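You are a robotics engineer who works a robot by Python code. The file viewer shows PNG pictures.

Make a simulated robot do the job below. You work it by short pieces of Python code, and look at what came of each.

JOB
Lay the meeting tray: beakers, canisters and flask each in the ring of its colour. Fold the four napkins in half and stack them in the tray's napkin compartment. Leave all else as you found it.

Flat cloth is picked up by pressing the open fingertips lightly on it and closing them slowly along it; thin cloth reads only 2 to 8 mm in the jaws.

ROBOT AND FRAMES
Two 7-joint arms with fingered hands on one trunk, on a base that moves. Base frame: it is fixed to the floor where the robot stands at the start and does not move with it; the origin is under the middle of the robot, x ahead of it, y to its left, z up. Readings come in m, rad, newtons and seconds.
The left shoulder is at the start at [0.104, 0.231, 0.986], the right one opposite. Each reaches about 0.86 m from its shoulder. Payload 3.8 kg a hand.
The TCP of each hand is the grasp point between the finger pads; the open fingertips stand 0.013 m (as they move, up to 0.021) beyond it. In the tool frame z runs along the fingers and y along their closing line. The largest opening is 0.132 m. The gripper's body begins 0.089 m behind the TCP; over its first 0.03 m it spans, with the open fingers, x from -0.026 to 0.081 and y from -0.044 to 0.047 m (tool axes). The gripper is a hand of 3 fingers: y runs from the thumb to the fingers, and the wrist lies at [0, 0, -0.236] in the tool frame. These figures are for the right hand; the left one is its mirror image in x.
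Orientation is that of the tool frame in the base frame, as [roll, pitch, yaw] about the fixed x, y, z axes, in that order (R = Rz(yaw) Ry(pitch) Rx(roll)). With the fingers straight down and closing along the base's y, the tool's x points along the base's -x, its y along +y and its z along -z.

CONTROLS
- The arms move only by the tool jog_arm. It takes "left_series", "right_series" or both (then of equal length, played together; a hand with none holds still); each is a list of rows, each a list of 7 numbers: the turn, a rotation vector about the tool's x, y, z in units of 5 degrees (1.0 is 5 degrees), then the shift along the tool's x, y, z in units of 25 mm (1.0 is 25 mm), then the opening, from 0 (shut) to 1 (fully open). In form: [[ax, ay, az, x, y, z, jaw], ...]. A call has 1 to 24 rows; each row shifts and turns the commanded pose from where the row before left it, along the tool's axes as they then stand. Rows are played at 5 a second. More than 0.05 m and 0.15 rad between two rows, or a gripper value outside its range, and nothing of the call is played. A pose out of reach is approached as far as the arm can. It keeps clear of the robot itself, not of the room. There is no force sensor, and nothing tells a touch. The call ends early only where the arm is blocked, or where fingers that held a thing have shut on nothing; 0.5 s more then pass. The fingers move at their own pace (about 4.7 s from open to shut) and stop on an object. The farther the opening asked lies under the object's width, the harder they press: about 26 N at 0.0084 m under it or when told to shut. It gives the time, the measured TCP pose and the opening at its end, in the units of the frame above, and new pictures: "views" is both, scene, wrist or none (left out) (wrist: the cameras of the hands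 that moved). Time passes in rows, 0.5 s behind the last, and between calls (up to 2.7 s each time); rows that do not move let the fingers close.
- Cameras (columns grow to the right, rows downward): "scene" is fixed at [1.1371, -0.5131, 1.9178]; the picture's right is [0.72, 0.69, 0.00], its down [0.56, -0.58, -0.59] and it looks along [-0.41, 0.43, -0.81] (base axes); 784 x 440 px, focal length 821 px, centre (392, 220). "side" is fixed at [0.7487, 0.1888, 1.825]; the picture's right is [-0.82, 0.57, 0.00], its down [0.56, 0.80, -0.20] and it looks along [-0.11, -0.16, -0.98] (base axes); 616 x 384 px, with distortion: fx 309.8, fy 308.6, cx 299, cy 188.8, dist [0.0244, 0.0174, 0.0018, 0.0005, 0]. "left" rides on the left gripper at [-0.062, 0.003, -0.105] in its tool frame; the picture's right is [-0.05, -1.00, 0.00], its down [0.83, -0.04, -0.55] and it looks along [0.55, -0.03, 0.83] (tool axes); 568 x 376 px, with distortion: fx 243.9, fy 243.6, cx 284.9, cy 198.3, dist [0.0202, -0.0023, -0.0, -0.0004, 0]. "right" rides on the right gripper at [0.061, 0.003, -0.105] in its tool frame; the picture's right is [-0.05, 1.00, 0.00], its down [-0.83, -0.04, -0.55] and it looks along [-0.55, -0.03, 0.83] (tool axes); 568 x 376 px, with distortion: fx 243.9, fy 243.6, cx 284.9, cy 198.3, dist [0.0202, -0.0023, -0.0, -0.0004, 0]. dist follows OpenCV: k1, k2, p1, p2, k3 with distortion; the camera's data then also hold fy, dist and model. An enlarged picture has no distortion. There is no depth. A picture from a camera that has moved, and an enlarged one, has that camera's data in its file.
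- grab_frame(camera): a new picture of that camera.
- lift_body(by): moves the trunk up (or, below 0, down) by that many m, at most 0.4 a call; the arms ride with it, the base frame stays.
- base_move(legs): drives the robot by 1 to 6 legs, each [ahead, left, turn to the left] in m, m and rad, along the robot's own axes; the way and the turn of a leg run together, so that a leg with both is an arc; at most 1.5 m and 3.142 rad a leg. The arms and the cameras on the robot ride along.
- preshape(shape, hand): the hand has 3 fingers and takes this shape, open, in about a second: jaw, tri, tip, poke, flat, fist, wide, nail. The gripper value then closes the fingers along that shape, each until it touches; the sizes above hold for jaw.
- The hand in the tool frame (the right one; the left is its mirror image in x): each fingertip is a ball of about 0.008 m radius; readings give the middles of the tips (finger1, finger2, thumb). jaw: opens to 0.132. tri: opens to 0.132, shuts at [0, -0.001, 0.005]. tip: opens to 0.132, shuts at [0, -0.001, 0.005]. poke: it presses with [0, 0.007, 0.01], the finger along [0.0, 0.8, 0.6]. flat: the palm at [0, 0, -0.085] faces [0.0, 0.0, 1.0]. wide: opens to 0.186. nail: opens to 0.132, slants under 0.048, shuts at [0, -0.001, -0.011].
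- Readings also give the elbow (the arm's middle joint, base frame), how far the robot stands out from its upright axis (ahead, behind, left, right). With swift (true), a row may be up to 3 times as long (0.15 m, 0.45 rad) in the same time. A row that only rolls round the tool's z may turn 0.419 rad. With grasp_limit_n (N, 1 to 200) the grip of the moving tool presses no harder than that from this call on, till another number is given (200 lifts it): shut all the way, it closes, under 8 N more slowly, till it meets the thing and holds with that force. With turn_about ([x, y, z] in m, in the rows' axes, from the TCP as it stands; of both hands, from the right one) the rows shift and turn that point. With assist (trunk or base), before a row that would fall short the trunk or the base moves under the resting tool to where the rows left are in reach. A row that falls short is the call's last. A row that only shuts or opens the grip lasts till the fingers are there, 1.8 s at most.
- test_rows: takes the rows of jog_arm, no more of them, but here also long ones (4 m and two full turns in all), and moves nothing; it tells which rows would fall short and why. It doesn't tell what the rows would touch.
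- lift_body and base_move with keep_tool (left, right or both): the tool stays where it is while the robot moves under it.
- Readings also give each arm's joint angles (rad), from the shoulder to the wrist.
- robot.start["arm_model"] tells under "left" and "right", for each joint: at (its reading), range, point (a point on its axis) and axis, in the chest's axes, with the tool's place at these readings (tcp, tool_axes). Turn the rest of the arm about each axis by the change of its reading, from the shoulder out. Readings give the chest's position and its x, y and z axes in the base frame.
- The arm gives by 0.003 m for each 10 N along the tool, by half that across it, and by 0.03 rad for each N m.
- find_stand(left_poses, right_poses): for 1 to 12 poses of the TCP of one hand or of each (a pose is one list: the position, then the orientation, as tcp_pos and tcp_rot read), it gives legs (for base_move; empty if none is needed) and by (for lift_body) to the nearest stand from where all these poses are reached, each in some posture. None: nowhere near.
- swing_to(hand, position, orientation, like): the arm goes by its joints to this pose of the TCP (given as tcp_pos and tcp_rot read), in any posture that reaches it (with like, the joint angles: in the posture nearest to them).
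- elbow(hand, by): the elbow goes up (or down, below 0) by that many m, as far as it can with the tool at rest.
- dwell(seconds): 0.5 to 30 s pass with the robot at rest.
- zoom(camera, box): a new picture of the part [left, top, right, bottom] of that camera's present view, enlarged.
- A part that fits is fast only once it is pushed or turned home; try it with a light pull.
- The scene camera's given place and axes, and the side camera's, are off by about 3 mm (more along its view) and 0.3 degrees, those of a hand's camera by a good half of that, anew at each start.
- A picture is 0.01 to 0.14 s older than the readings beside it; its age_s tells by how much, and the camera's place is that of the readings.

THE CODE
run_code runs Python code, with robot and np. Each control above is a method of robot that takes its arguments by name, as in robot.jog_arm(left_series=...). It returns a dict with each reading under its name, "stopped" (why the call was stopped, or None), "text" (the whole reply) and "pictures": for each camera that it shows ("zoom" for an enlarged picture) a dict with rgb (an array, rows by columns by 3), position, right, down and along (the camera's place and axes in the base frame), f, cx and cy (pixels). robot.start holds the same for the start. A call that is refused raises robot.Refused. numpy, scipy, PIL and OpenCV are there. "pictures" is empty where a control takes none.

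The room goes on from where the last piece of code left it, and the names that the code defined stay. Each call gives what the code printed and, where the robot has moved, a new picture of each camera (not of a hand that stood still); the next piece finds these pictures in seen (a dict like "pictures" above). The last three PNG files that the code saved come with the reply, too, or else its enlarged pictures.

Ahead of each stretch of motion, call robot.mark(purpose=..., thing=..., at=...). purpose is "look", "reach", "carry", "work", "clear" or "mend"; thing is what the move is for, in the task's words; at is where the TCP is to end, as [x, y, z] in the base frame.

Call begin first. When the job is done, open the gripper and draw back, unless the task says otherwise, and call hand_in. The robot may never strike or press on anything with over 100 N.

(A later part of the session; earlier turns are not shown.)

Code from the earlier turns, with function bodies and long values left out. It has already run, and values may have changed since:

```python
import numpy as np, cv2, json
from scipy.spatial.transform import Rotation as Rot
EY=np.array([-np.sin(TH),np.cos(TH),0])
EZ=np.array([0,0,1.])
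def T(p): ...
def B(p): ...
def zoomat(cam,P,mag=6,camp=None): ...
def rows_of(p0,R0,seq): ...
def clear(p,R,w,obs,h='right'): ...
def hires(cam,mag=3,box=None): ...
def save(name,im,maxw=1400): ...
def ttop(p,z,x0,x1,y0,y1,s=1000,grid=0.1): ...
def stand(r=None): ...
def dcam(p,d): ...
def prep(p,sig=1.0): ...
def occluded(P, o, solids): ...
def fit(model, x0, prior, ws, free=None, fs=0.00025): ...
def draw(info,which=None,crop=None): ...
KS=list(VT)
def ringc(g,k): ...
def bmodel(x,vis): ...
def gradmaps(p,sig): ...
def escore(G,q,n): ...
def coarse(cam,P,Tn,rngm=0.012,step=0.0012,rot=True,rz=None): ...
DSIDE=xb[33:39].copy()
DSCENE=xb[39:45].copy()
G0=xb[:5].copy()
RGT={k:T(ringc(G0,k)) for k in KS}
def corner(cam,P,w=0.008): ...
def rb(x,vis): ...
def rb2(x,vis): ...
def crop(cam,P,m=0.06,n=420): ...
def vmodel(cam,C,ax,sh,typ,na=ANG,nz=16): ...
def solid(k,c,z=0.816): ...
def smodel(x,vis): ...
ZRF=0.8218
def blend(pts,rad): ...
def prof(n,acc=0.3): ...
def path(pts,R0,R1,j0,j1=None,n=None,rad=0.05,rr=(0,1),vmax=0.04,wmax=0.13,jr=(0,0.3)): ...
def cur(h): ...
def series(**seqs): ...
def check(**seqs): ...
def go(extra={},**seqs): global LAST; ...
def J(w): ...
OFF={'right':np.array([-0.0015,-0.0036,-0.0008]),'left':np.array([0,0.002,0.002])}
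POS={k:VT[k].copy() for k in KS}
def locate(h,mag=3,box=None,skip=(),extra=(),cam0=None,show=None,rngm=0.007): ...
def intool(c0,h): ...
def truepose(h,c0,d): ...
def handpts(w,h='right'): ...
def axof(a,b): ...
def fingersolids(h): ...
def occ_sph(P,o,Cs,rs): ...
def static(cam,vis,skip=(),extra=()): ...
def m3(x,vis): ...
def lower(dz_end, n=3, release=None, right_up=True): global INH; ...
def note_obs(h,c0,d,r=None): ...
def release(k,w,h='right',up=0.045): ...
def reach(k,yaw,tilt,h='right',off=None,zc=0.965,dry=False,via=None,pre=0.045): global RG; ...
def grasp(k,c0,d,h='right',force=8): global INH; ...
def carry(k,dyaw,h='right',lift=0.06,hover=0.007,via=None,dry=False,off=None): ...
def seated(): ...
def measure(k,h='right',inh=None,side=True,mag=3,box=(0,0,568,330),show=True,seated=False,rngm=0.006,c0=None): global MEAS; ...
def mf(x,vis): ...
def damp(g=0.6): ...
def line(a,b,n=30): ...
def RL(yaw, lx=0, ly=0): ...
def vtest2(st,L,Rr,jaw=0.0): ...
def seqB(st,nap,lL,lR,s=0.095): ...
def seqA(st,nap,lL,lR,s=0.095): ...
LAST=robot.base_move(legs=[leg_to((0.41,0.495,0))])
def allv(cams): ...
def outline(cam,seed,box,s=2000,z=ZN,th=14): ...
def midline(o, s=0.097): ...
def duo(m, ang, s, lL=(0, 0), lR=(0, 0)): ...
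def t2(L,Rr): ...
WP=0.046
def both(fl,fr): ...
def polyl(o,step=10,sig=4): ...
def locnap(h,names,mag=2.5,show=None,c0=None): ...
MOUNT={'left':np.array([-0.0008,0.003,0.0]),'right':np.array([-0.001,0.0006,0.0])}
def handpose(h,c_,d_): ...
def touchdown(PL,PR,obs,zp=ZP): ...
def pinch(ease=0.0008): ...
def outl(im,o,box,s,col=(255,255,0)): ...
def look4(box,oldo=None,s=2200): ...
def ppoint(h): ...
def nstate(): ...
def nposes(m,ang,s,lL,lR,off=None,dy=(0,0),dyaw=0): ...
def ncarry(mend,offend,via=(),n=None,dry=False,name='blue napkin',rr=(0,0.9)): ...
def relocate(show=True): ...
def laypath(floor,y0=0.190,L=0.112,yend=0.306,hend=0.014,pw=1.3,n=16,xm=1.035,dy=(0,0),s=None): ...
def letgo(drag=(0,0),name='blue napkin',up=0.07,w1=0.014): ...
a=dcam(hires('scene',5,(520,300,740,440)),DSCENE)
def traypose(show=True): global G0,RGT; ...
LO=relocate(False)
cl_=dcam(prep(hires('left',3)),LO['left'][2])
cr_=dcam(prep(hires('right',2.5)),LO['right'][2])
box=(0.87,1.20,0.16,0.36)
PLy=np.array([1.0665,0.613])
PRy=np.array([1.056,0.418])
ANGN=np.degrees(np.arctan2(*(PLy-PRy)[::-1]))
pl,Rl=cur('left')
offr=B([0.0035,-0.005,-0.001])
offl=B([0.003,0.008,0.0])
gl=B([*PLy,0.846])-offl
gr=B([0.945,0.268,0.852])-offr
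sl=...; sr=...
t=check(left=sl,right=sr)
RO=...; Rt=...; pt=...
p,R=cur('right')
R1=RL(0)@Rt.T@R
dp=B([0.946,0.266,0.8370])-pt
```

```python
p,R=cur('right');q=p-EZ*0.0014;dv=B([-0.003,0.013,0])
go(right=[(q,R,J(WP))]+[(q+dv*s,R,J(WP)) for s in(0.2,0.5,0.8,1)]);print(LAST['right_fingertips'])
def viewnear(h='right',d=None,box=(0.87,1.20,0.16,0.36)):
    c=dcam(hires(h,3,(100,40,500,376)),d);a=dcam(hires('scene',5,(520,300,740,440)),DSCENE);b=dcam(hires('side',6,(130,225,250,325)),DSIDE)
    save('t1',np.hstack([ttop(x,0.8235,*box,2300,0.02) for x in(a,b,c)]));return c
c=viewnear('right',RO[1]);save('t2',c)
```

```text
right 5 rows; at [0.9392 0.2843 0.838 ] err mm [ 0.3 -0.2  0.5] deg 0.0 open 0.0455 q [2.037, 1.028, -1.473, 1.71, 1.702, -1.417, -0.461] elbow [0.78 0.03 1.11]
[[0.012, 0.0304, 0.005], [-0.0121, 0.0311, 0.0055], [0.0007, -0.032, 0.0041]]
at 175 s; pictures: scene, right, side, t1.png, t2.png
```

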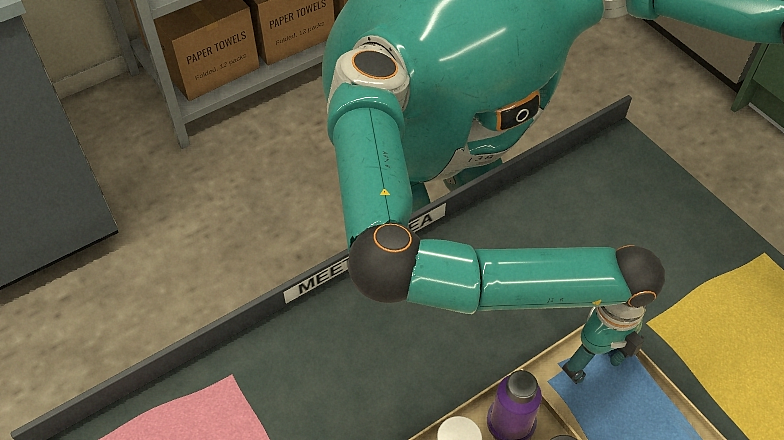

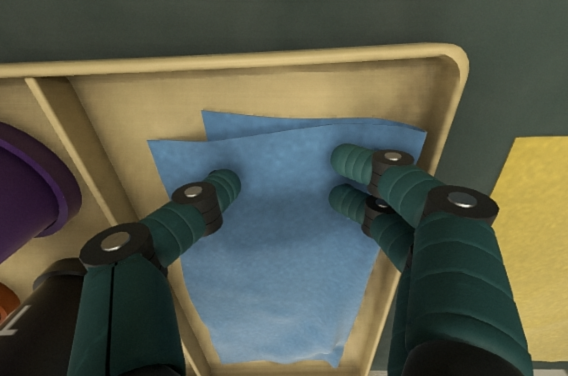

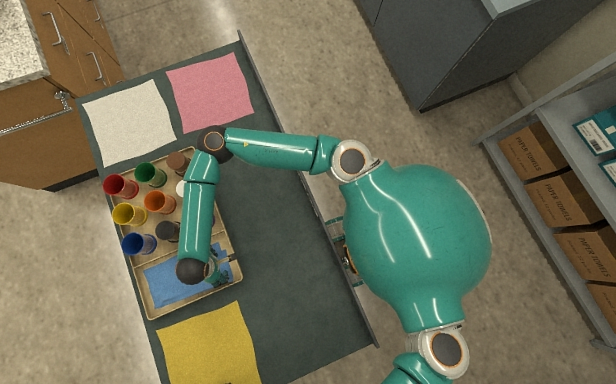

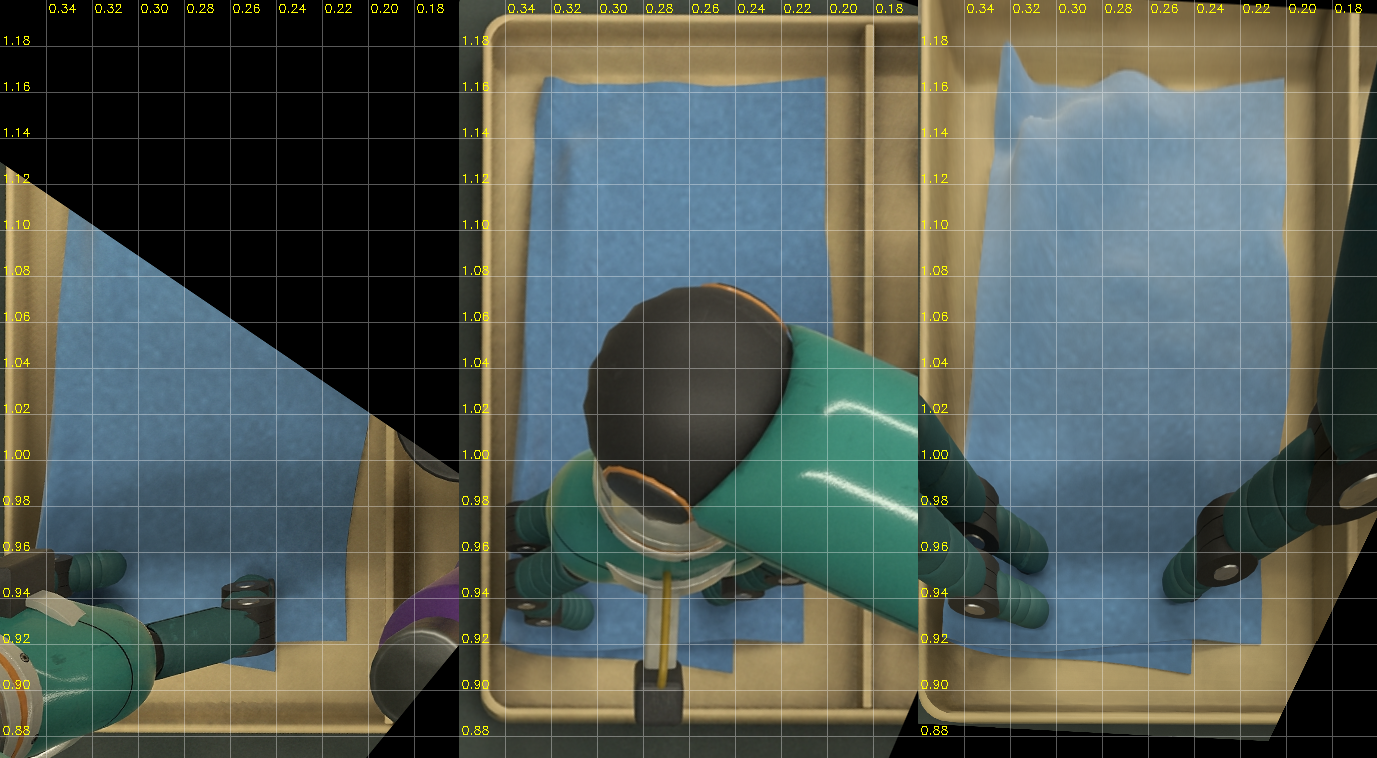

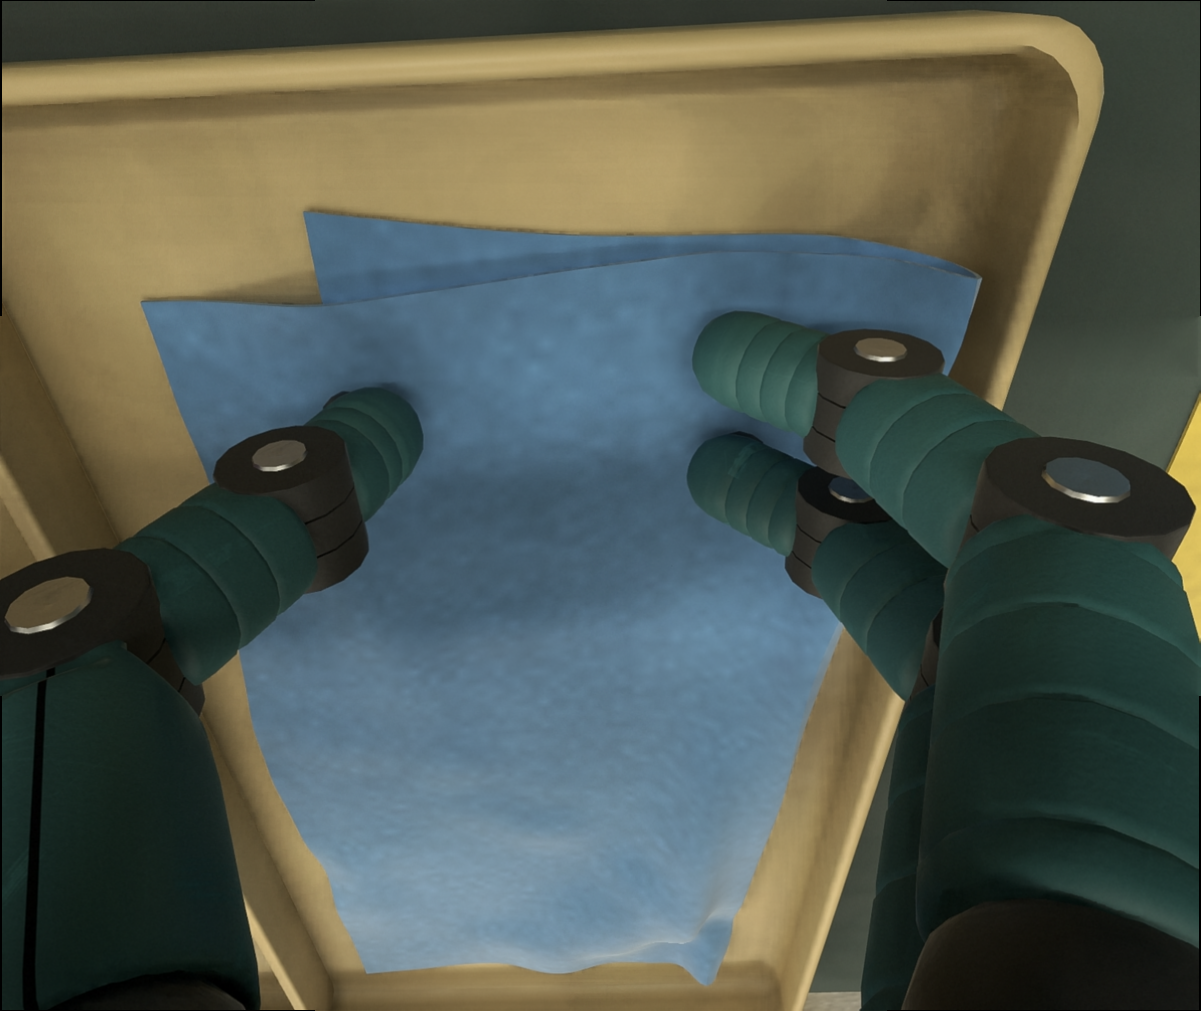

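```python
import inspect
sc=robot.grab_frame(camera='scene')['pictures']['scene'];sd=robot.grab_frame(camera='side')['pictures']['side']
save('t2',np.vstack([sc['rgb'],np.pad(sd['rgb'],((0,0),(0,784-616),(0,0)))]))
c0r,cr,dr=locate('right',2.5,(0,0,568,376),rngm=0.008)
c=viewnear('right',dr)
save('t3',hires('right',2.5))
```

```text
cam right shift(table) mm [ 2.95 -5.46 -2.59] rot mrad [-10.9  -3.2   0.1] n 101 med 0.056 in 0.96
at 175 s; pictures: t2.png, t1.png, t3.png
```

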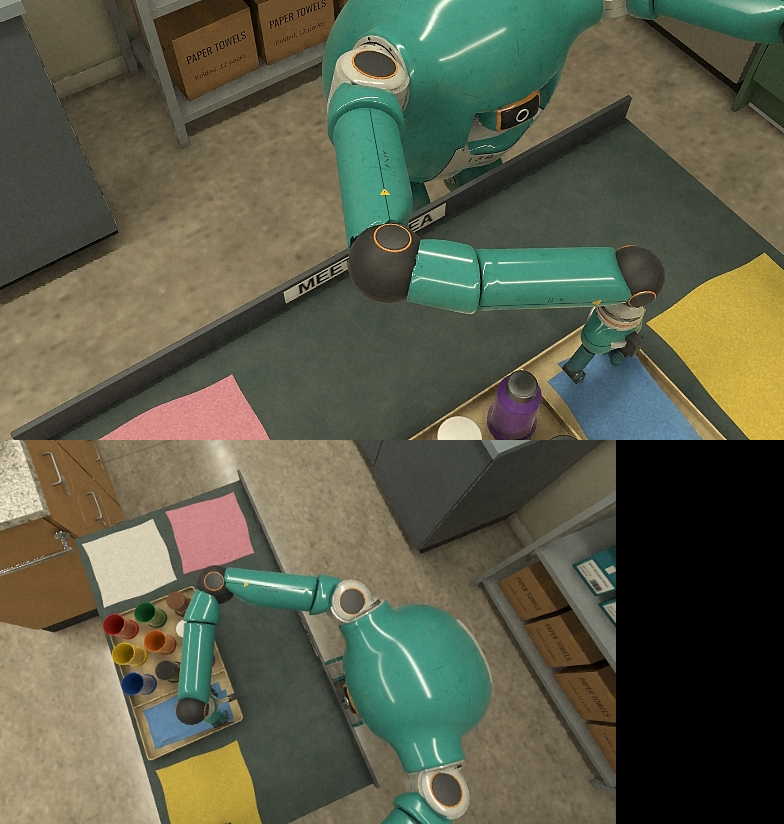

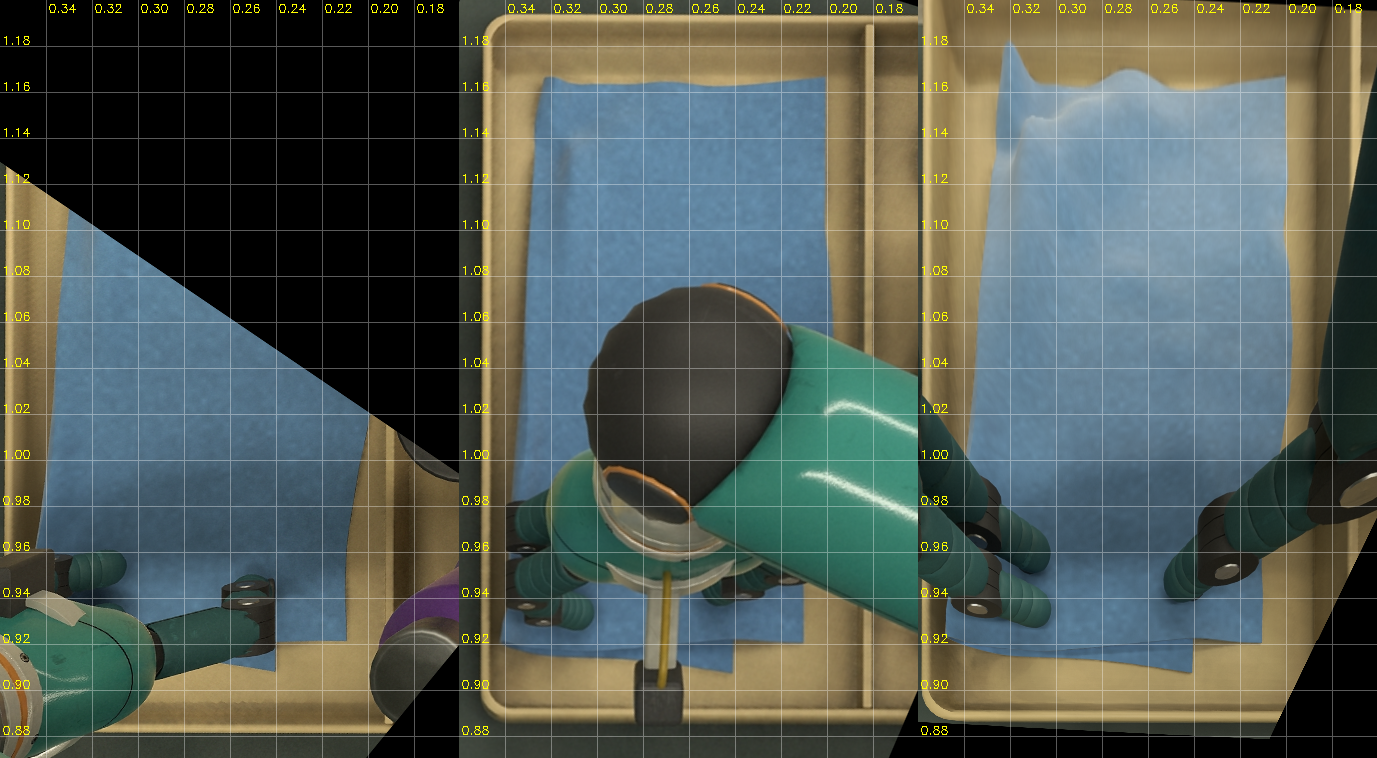

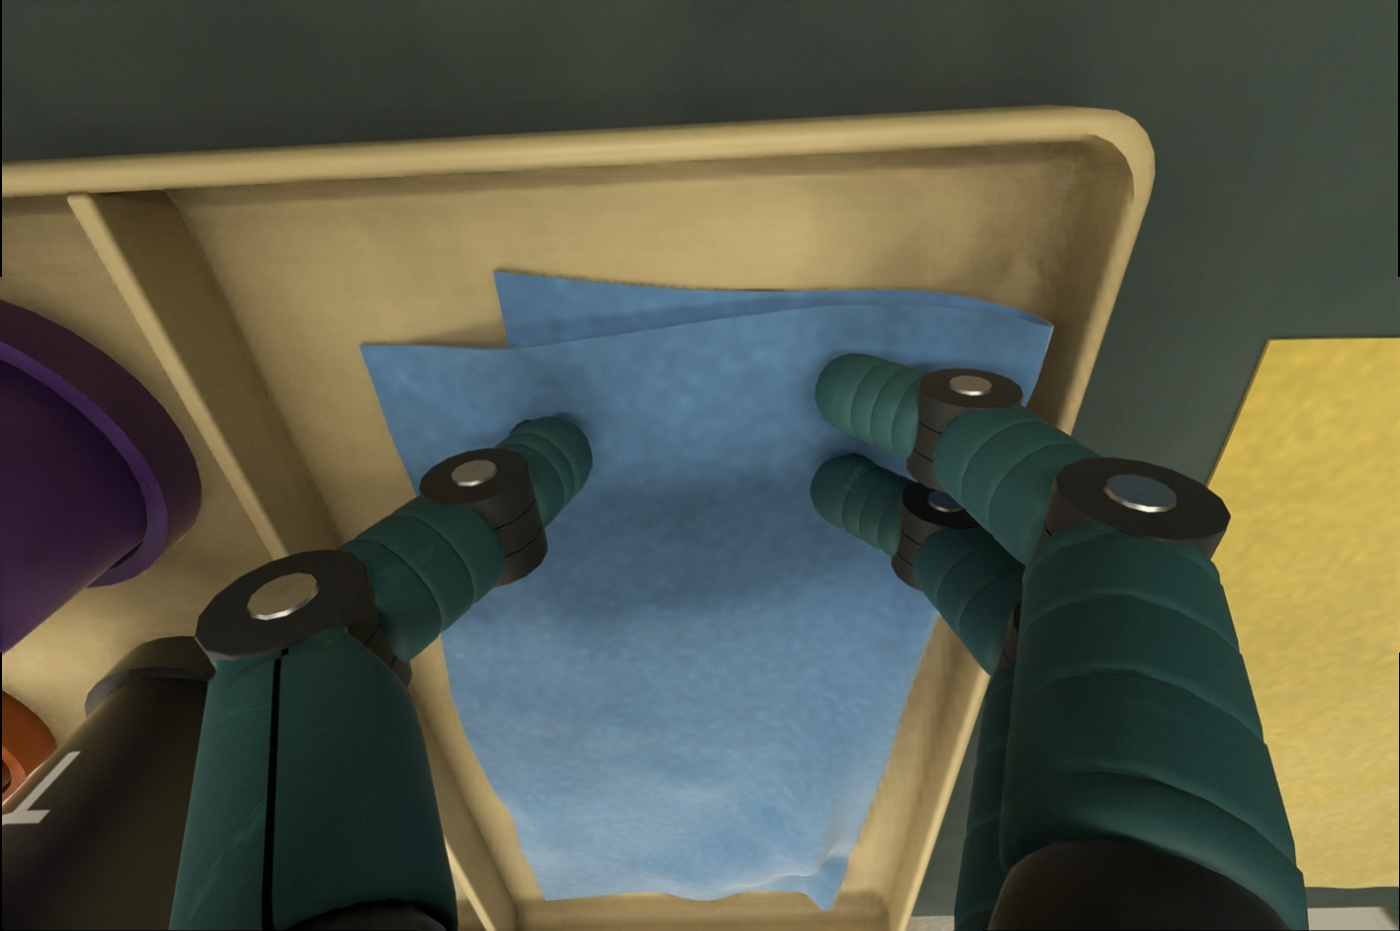

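```python
pt,Rt=handpose('right',c0r,dr);OFF['right']=pt-cur('right')[0];print('true',T(pt),'OFF',T(OFF['right'])*1000)
TH0=np.array([0.9135,0.248]);F1=np.array([0.940,0.2165]);v=F1-TH0;d=np.sqrt(v@v-0.012**2);az=np.degrees(np.arctan2(v[1],v[0])-np.arctan2(0.012,d));print('d',d,'az',az)
u=np.array([np.cos(np.radians(az)),np.sin(np.radians(az))]);W0=d-0.017
tcp=TH0+u*(W0/2+0.009)
# lean the wrist 2 deg toward the thumb so that the (1 mm shorter) thumb touches as well
RB=RL(az-90,-2*u[0],-2*u[1])
p,R=cur('right');tgt=B([*tcp,0.847])-OFF['right']
sq=path([p,p+EZ*0.018,tgt+EZ*0.008,tgt],R,RB,J(0.046),J(W0),rad=0.012,rr=(0.08,0.95),wmax=0.14,jr=(0.15,0.6))
print(len(sq),check(right=sq),min((clear(pp+OFF['right'],RR_,jj*0.132,POS) for pp,RR_,jj in sq),key=lambda x:x[0]))
print([round(float(T(s[0])[2]),4) for s in sq])
print([round(float(np.degrees(Rot.from_matrix(R.T@s[1]).magnitude())),1) for s in sq])
```

```text
true [0.9435 0.2783 0.8356] OFF [ 4.28   -5.9924 -2.3542]
d 0.03937638886439434 az -66.87577062665358
36 every row is in reach (np.float64(0.026630738722964606), 'purple')
[0.8383, 0.839, 0.8399, 0.8412, 0.8428, 0.8447, 0.8467, 0.8489, 0.8511, 0.8531, 0.8546, 0.8556, 0.8561, 0.8563, 0.8564, 0.8564, 0.8565, 0.8566, 0.8566, 0.8567, 0.8568, 0.8568, 0.8569, 0.8569, 0.857, 0.8571, 0.857, 0.8566, 0.856, 0.8551, 0.8538, 0.8524, 0.8512, 0.8503, 0.8496, 0.8494]
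[0.0, 0.0, 0.0, 0.0, 0.0, 1.2, 4.3, 8.2, 12.9, 18.3, 24.2, 30.7, 37.5, 44.7, 52.1, 59.8, 67.6, 75.4, 83.4, 91.2, 99.0, 106.6, 114.0, 121.1, 127.8, 134.2, 139.9, 145.0, 149.3, 152.8, 155.5, 157.0, 157.0, 157.0, 157.0, 157.0]
at 175 s; pictures: scene, side
```

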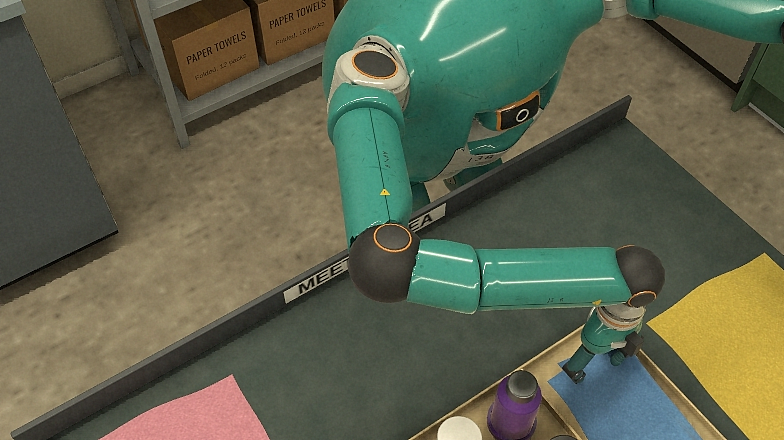

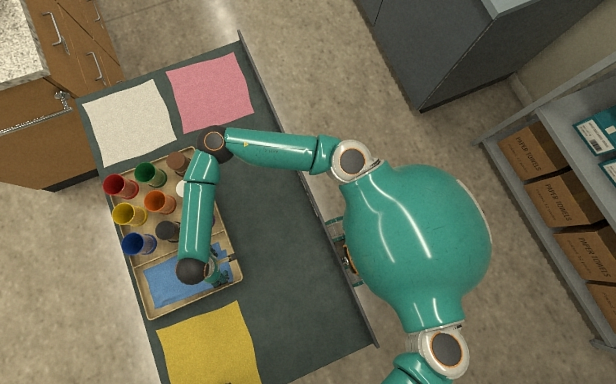

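```python
p,R=cur('right');rv=Rot.from_matrix(RB@R.T).as_rotvec()
w=np.r_[0,0.15,0.55,0.9,np.ones(17),0.85,0.5,0.2];ur=np.cumsum(w)/w.sum()
ups=np.r_[0.005,0.012,0.017,np.full(16,0.019),0.018,0.016,0.0135,0.012,tgt[2]-p[2]]
sxy=np.r_[0,0,prof(22)]
sq=[(np.r_[(p+(tgt-p)*s)[:2],p[2]+z],Rot.from_rotvec(rv*a).as_matrix()@R,J(0.046+(W0-0.046)*np.clip((i-2)/5,0,1))) for i,(s,z,a) in enumerate(zip(sxy,ups,ur))]
r=np.array(rows_of(p,R,sq));print(np.radians(np.linalg.norm(r[:,:3],axis=1).max()*5),check(right=sq))
robot.mark(purpose='mend',thing='blue napkin',at=(tgt-EZ*0.011).tolist())
go(right=sq)
OFF['right']=OFF['right']-cur('right')[1]@MOUNT['right']
c0r,cr,dr=locate('right',2.5,(0,0,568,376),rngm=0.008,show='t2');pt,Rt=handpose('right',c0r,dr);OFF['right']=pt-cur('right')[0];print('true',T(pt),'OFF',T(OFF['right'])*1000)
for t in LAST['right_fingertips']: print(T(pt+Rt@np.array(t)))
c=viewnear('right',dr,box=(0.87,1.02,0.16,0.36))
```

```text
0.13597293879031777 every row is in reach
right 24 rows; at [0.9166 0.2354 0.8488] err mm [-0.6 -0.  -0.6] deg 0.48 open 0.0226 q [2.129, 1.175, -1.604, 1.852, 1.731, -1.377, 2.276] elbow [ 0.75 -0.    1.14]
cam right shift(table) mm [ 4.61 -4.34 -1.83] rot mrad [-8.1 -4.5  1.1] n 75 med 0.064 in 0.96
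true [0.921  0.2292 0.847 ] OFF [ 4.4176 -6.1947 -1.8457]
[0.94   0.2165 0.8429]
[0.9174 0.2065 0.8429]
[0.9136 0.2478 0.8425]
at 180 s; pictures: scene, right, side, t2.png, t1.png
```

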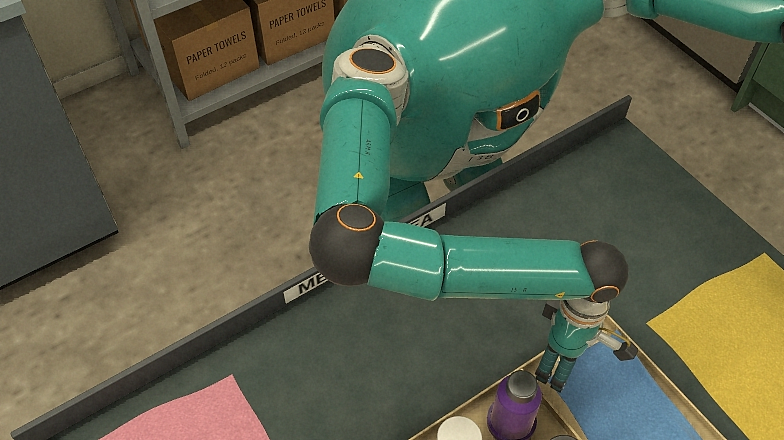

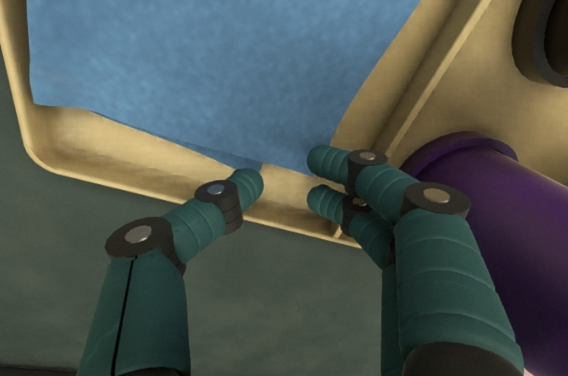

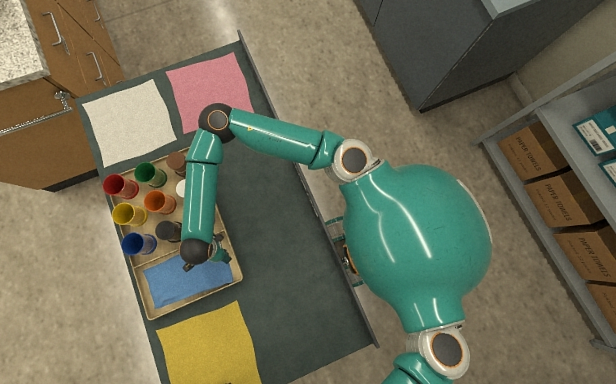

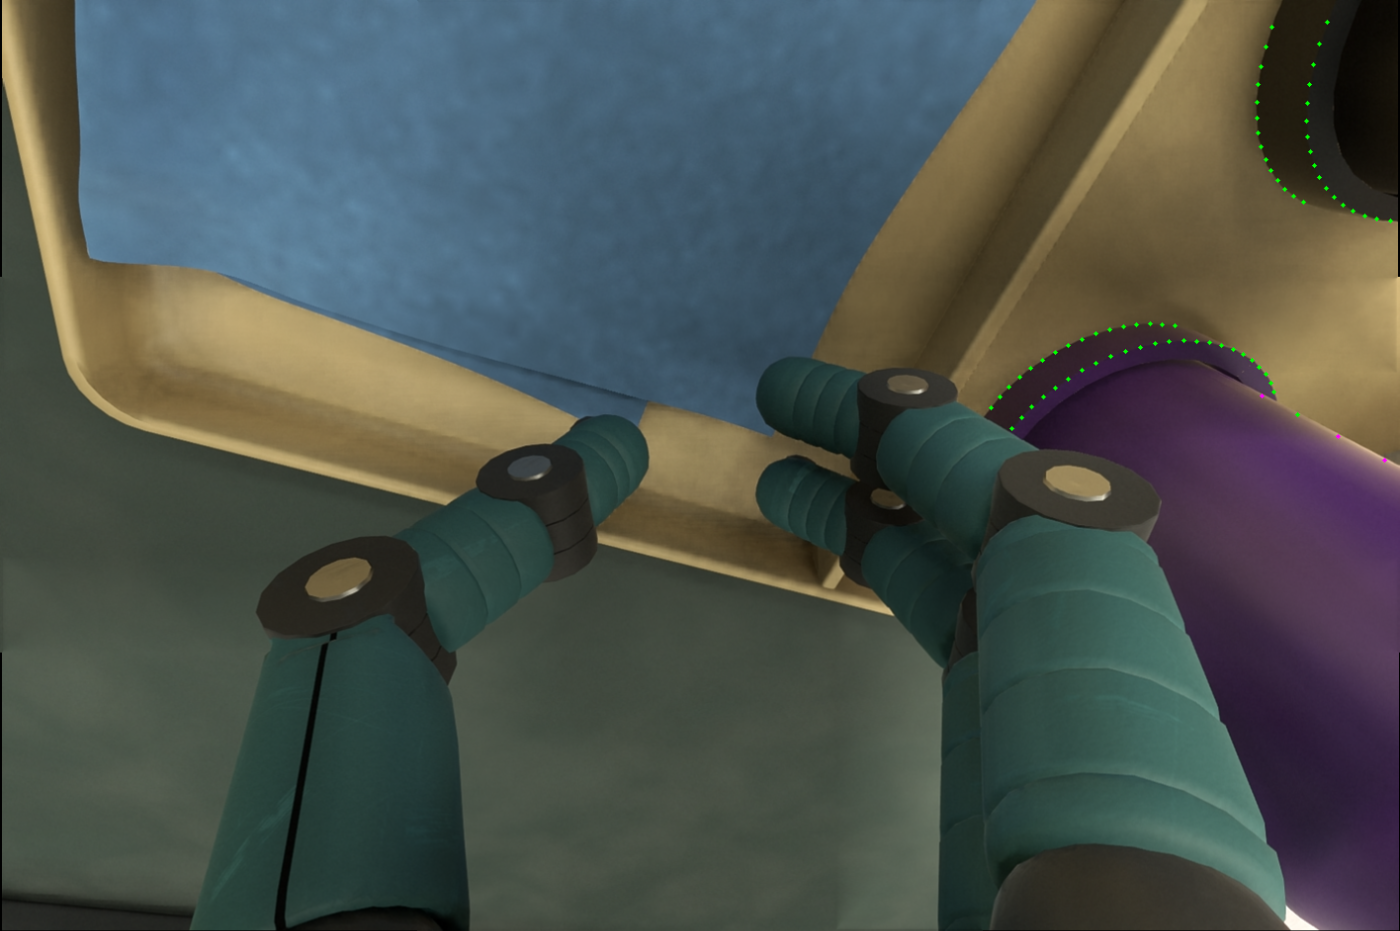

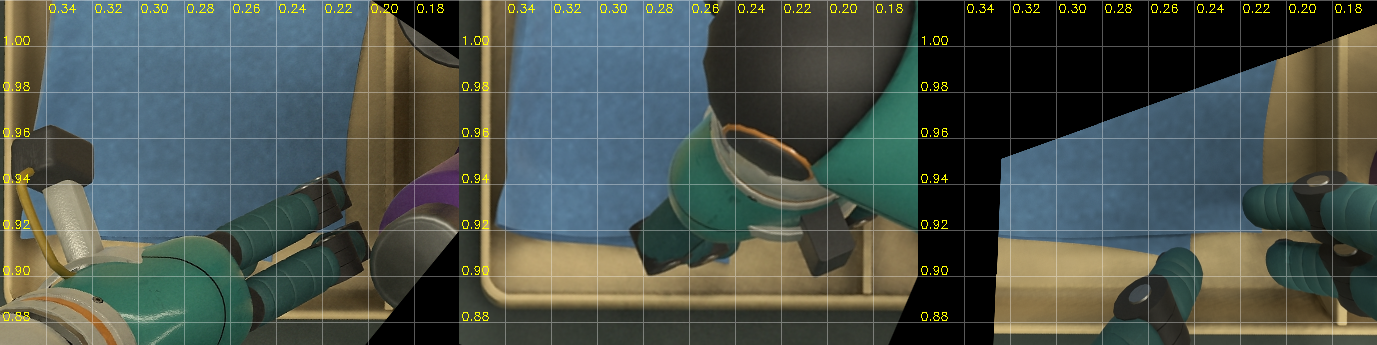

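```python
p,R=cur('right');U=B([*u,0]);p1=p+B([-0.0005,0,-0.0135])
sq=[(p+(p1-p)*0.55,R,J(W0)),(p+(p1-p)*0.88,R,J(W0)),(p1,R,J(W0))]
for k in(1,2,3): sq.append((p1+U*k*0.0026,R,J(W0-0.004*k)))
go(dict(grasp_limit_n=12),right=sq);print(LAST['right_fingertips'])
c0r,cr,dr=locate('right',2.5,(0,0,568,376),rngm=0.008,show='t2');pt,Rt=handpose('right',c0r,dr);print('true',T(pt))
for t in LAST['right_fingertips']: print(T(pt+Rt@np.array(t)))
c=viewnear('right',dr)
```

```text
right 6 rows; at [0.9191 0.2289 0.8351] err mm [-0.1  0.7 -0.2] deg 0.08 open 0.0095 q [2.098, 1.18, -1.609, 1.845, 1.707, -1.356, 2.26] elbow [ 0.75 -0.01  1.14]
[[0.0114, 0.007, 0.0016], [-0.0119, 0.0055, 0.0023], [-0.0008, -0.006, -0.0001]]
cam right shift(table) mm [ 4.42 -4.45 -1.71] rot mrad [-6.2 -4.8  2. ] n 74 med 0.063 in 0.97
true [0.9234 0.2227 0.8333]
[0.9366 0.2207 0.832 ]
[0.9146 0.213  0.8313]
[0.9203 0.228  0.8331]
at 181 s; pictures: scene, right, side, t2.png, t1.png
```

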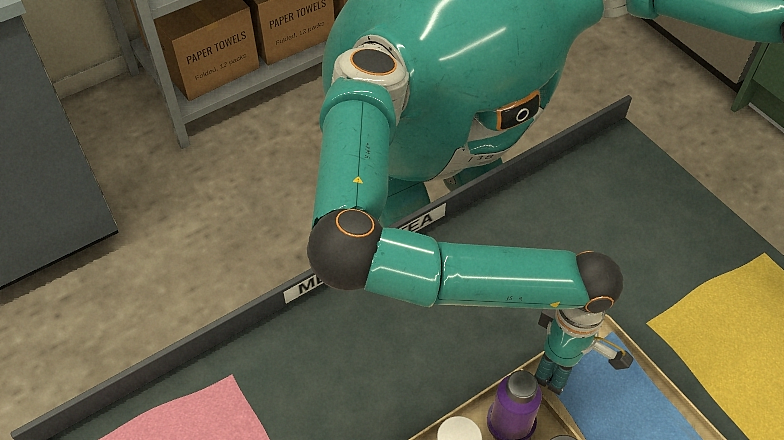

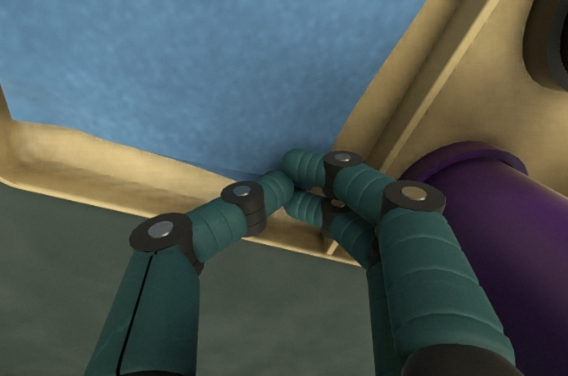

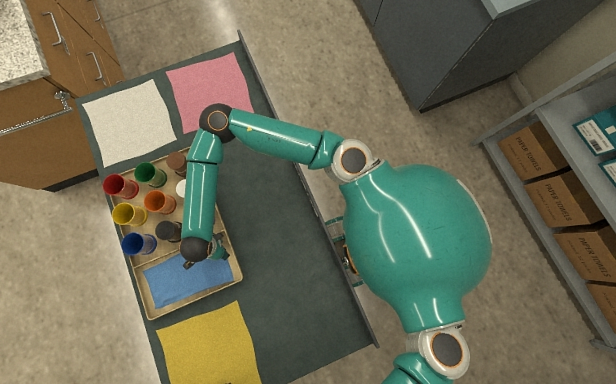

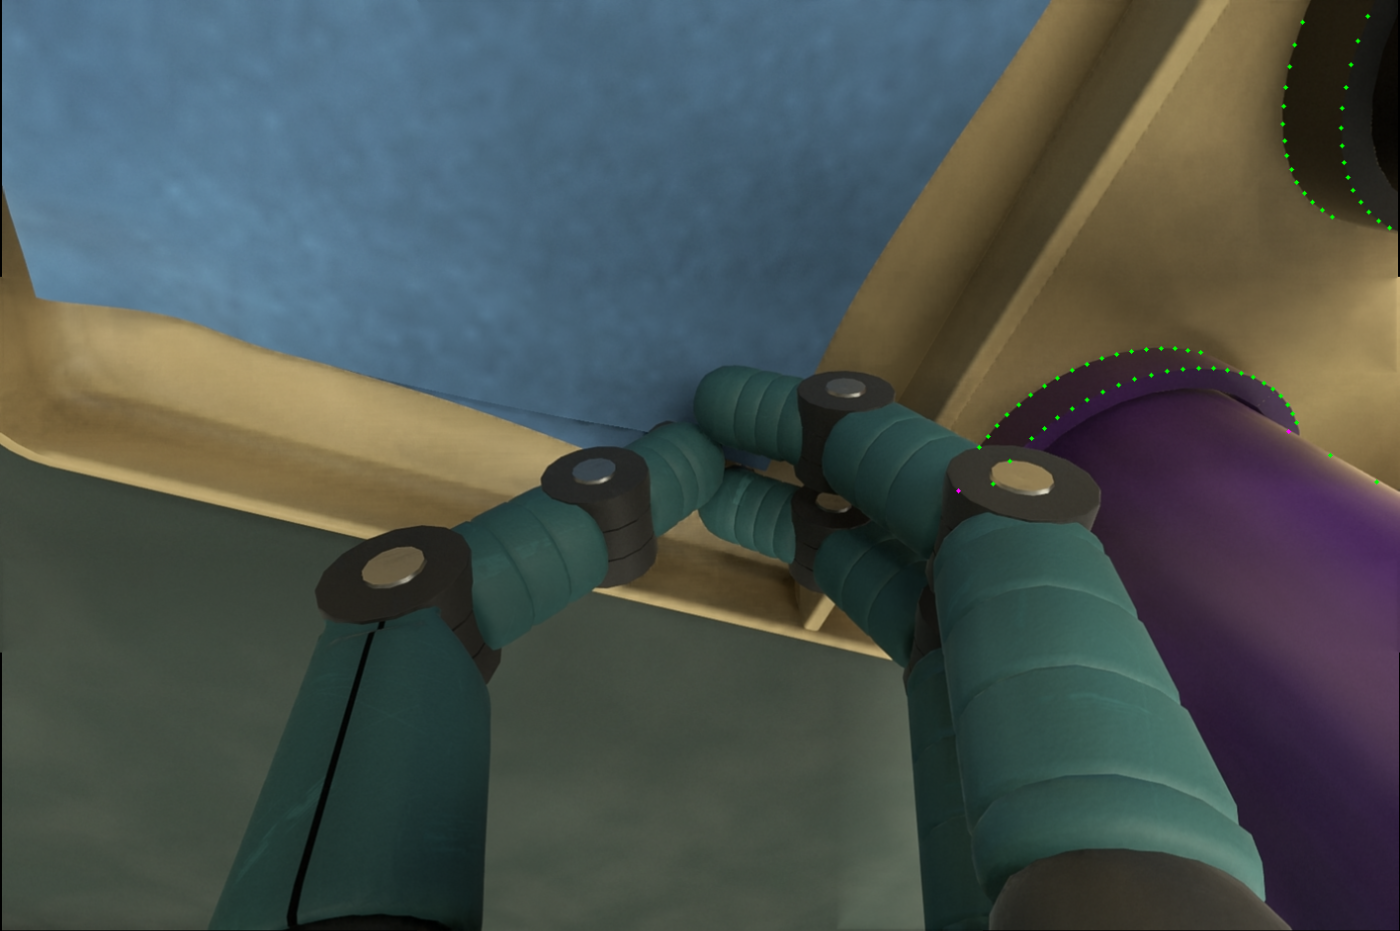

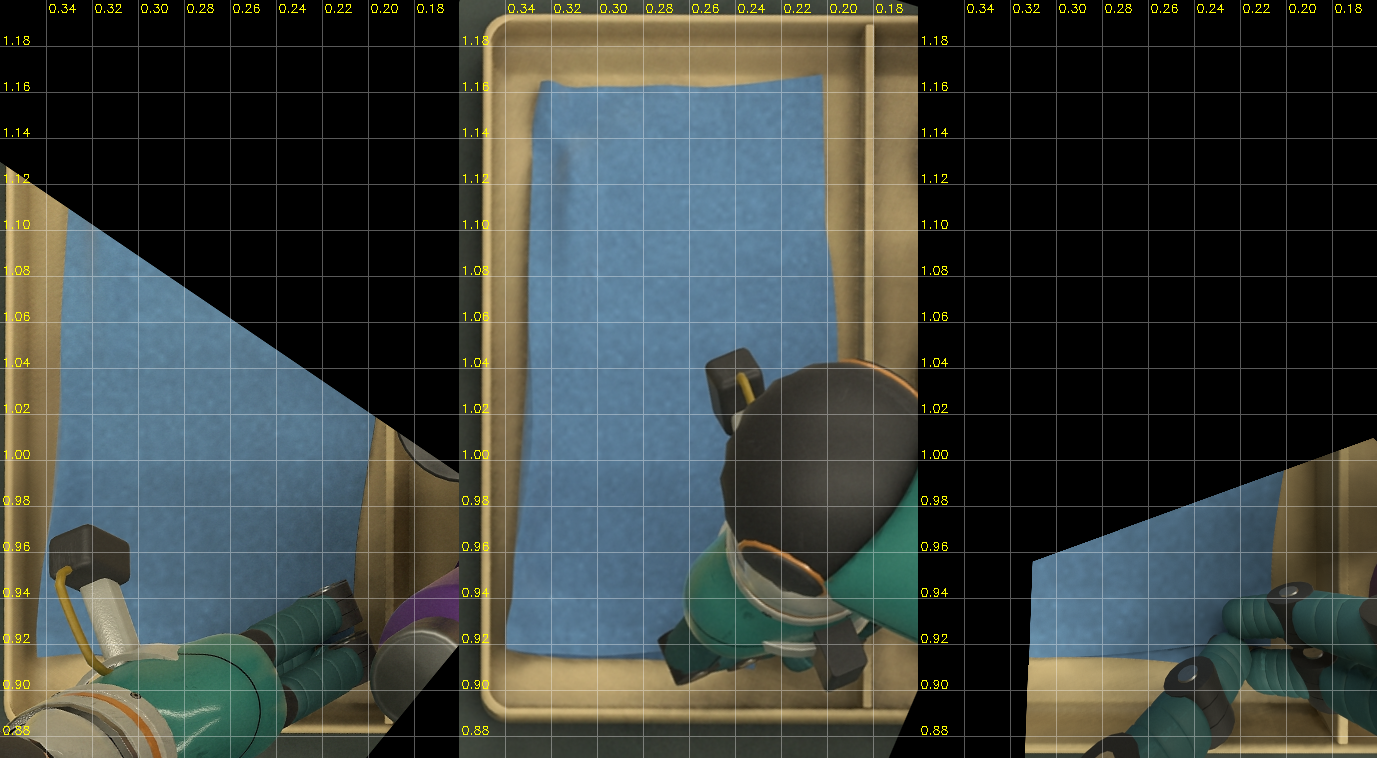

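```python
p,R=cur('right');j=J(W0-0.012)
sq=[(p+EZ*0.003,R,j),(p+EZ*0.009,R,j),(p+EZ*0.018+EY*0.002,R,J(0.016)),(p+EZ*0.026+EY*0.005,R,J(0.0225))]
robot.mark(purpose='clear',thing='blue napkin',at=sq[-1][0].tolist())
go(right=sq);print(LAST['right_fingertips'])
c0r,cr,dr=locate('right',2.5,(0,0,568,376),rngm=0.008,show='t2');pt,Rt=handpose('right',c0r,dr);print('true',T(pt))
c=viewnear('right',dr)
```

```text
right 4 rows; at [0.919  0.2337 0.8622] err mm [-0.1 -0.2  1.1] deg 0.11 open 0.023 q [2.138, 1.183, -1.58, 1.84, 1.747, -1.408, 2.258] elbow [ 0.75 -0.    1.15]
[[0.0124, 0.0188, 0.005], [-0.0118, 0.0191, 0.005], [0.0002, -0.0209, 0.0042]]
cam right shift(table) mm [ 4.57 -4.02 -1.89] rot mrad [-8.9 -3.8  0.3] n 96 med 0.061 in 0.97
true [0.9233 0.2278 0.8604]
at 183 s; pictures: scene, right, side, t2.png, t1.png
```

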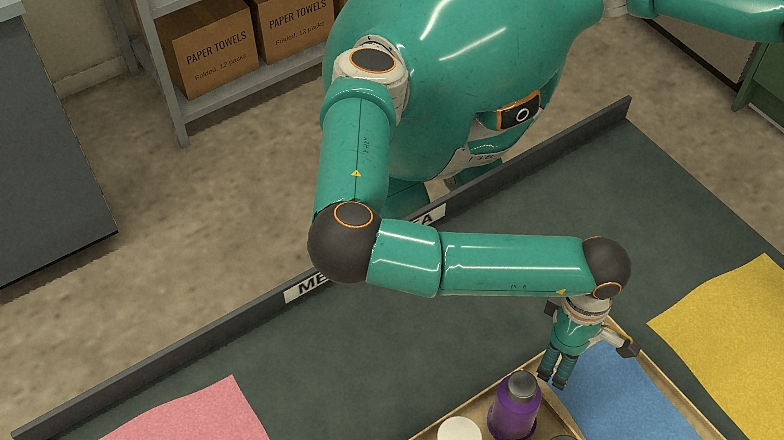

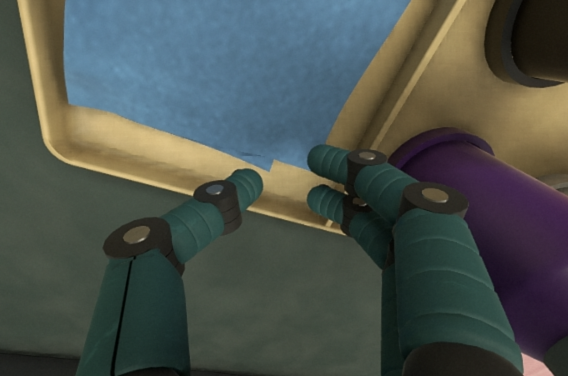

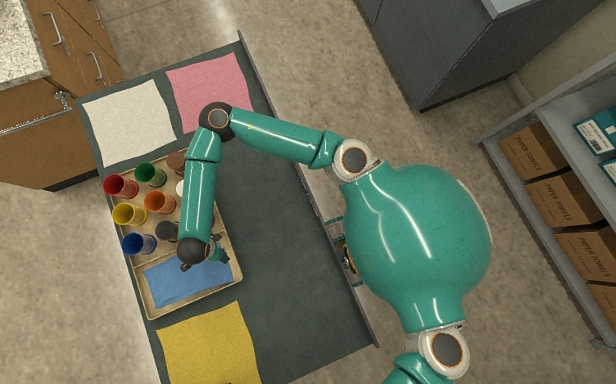

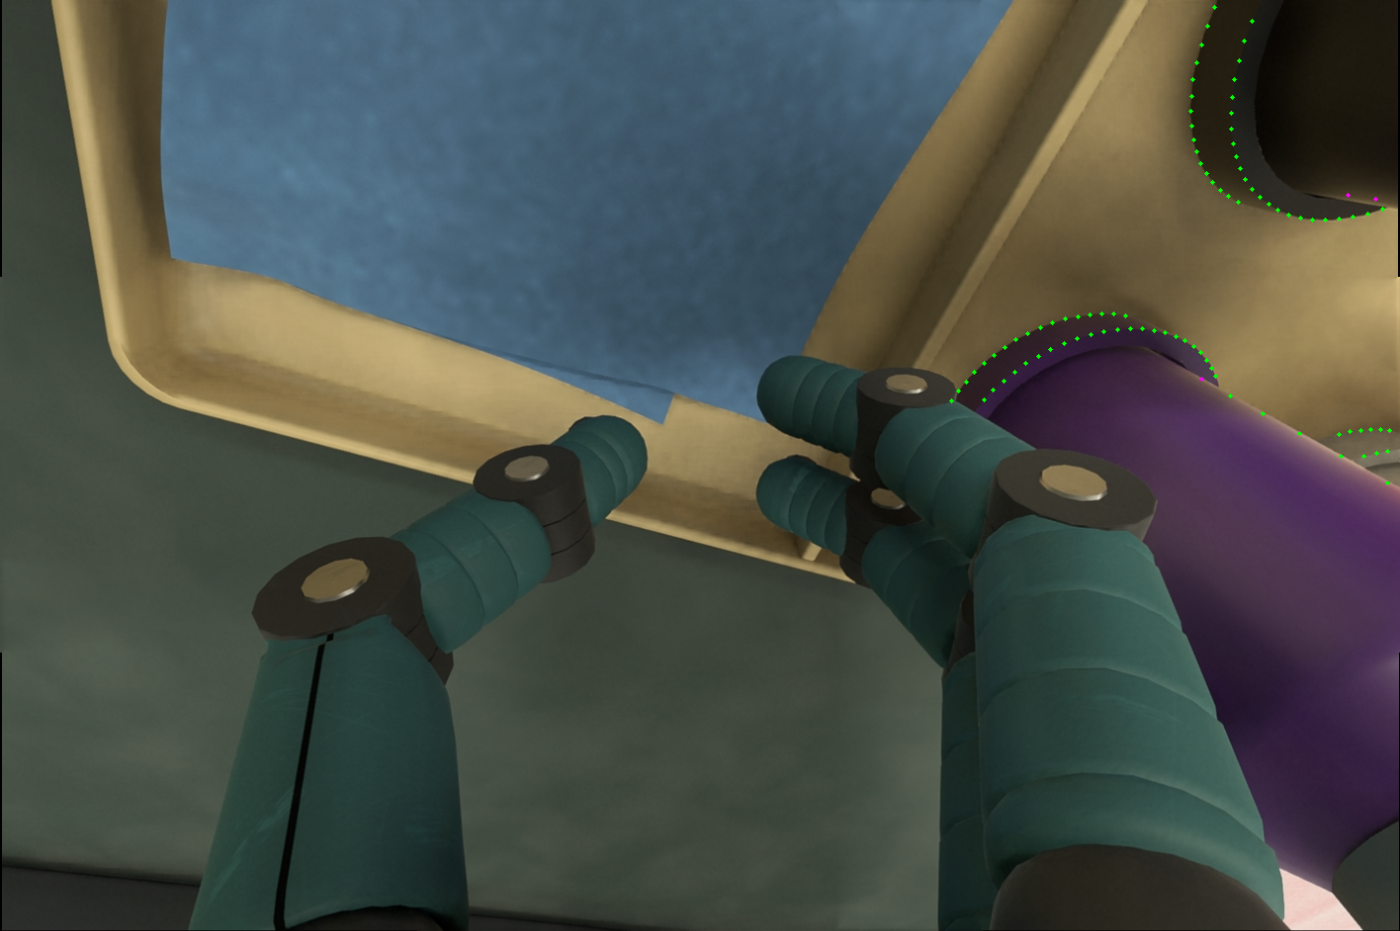

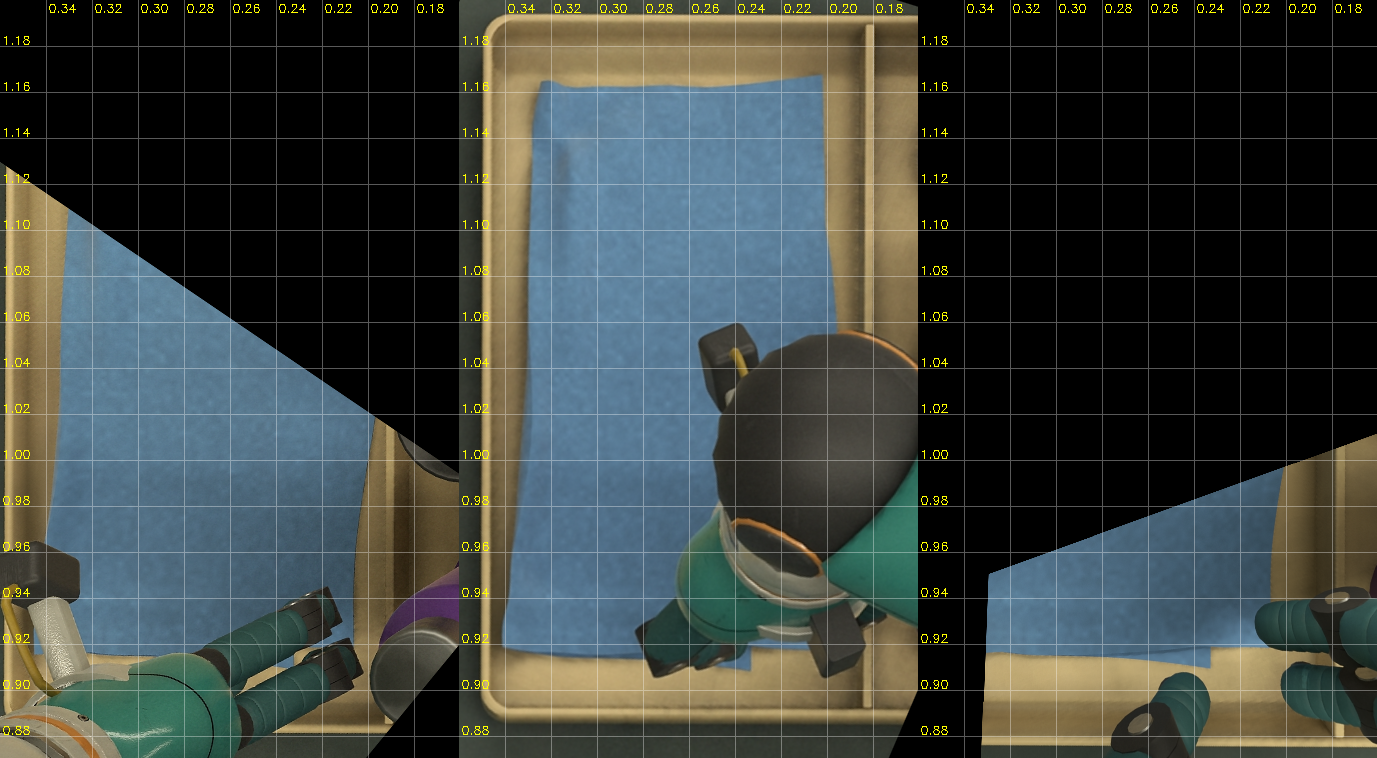

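```python
OFF['right']=pt-cur('right')[0]
p,R=cur('right');W1=0.0185
tips=np.array(LAST['right_fingertips']);tips[:,1]+=np.array([1,1,-1])*(W1-0.0225)/2
tw=np.array([T(pt+Rt@t) for t in tips]);print(tw)
dp=B([0.9122-tw[2,0],0.2400-tw[2,1],0.8305-tw[2,2]]);print(T(dp)*1000, tw+T(dp))
hz=np.array([1,1,0])
sq=[(p+dp*hz*0.5+EZ*dp[2]*0.25,R,J(W1)),(p+dp*hz+EZ*dp[2]*0.6,R,J(W1)),(p+dp+EZ*0.004,R,J(W1)),(p+dp+EZ*0.001,R,J(W1)),(p+dp,R,J(W1))]
robot.mark(purpose='mend',thing='blue napkin',at=sq[-1][0].tolist())
go(right=sq);print(LAST['right_fingertips'])
c0r,cr,dr=locate('right',2.5,(0,0,568,376),rngm=0.008);pt,Rt=handpose('right',c0r,dr);print('true',T(pt))
for t in LAST['right_fingertips']: print(T(pt+Rt@np.array(t)))
z1=robot.zoom(camera='right',box=[215,120,365,220])['pictures']['zoom'];save('t2',cv2.resize(z1['rgb'],None,fx=2,fy=2))
```

```text
[[0.9413 0.2169 0.8561]
 [0.9191 0.2072 0.8562]
 [0.9162 0.2451 0.8553]]
[ -4.0251  -5.0702 -24.7899] [[0.9373 0.2118 0.8313]
 [0.9151 0.2022 0.8314]
 [0.9122 0.24   0.8305]]
right 5 rows; at [0.9154 0.2286 0.8382] err mm [0.4 0.  0.8] deg 0.14 open 0.0192 q [2.126, 1.19, -1.63, 1.862, 1.723, -1.349, 2.265] elbow [ 0.75 -0.01  1.14]
[[0.0123, 0.017, 0.005], [-0.0124, 0.0176, 0.0049], [0.0, -0.0179, 0.0043]]
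cam right shift(table) mm [ 4.63 -4.67 -1.81] rot mrad [-5.5 -3.7  0.6] n 70 med 0.066 in 0.99
true [0.9197 0.2224 0.8363]
[0.9377 0.2113 0.832 ]
[0.9152 0.2012 0.8322]
[0.9128 0.2387 0.8313]
at 184 s; pictures: scene, right, side, t2.png
```

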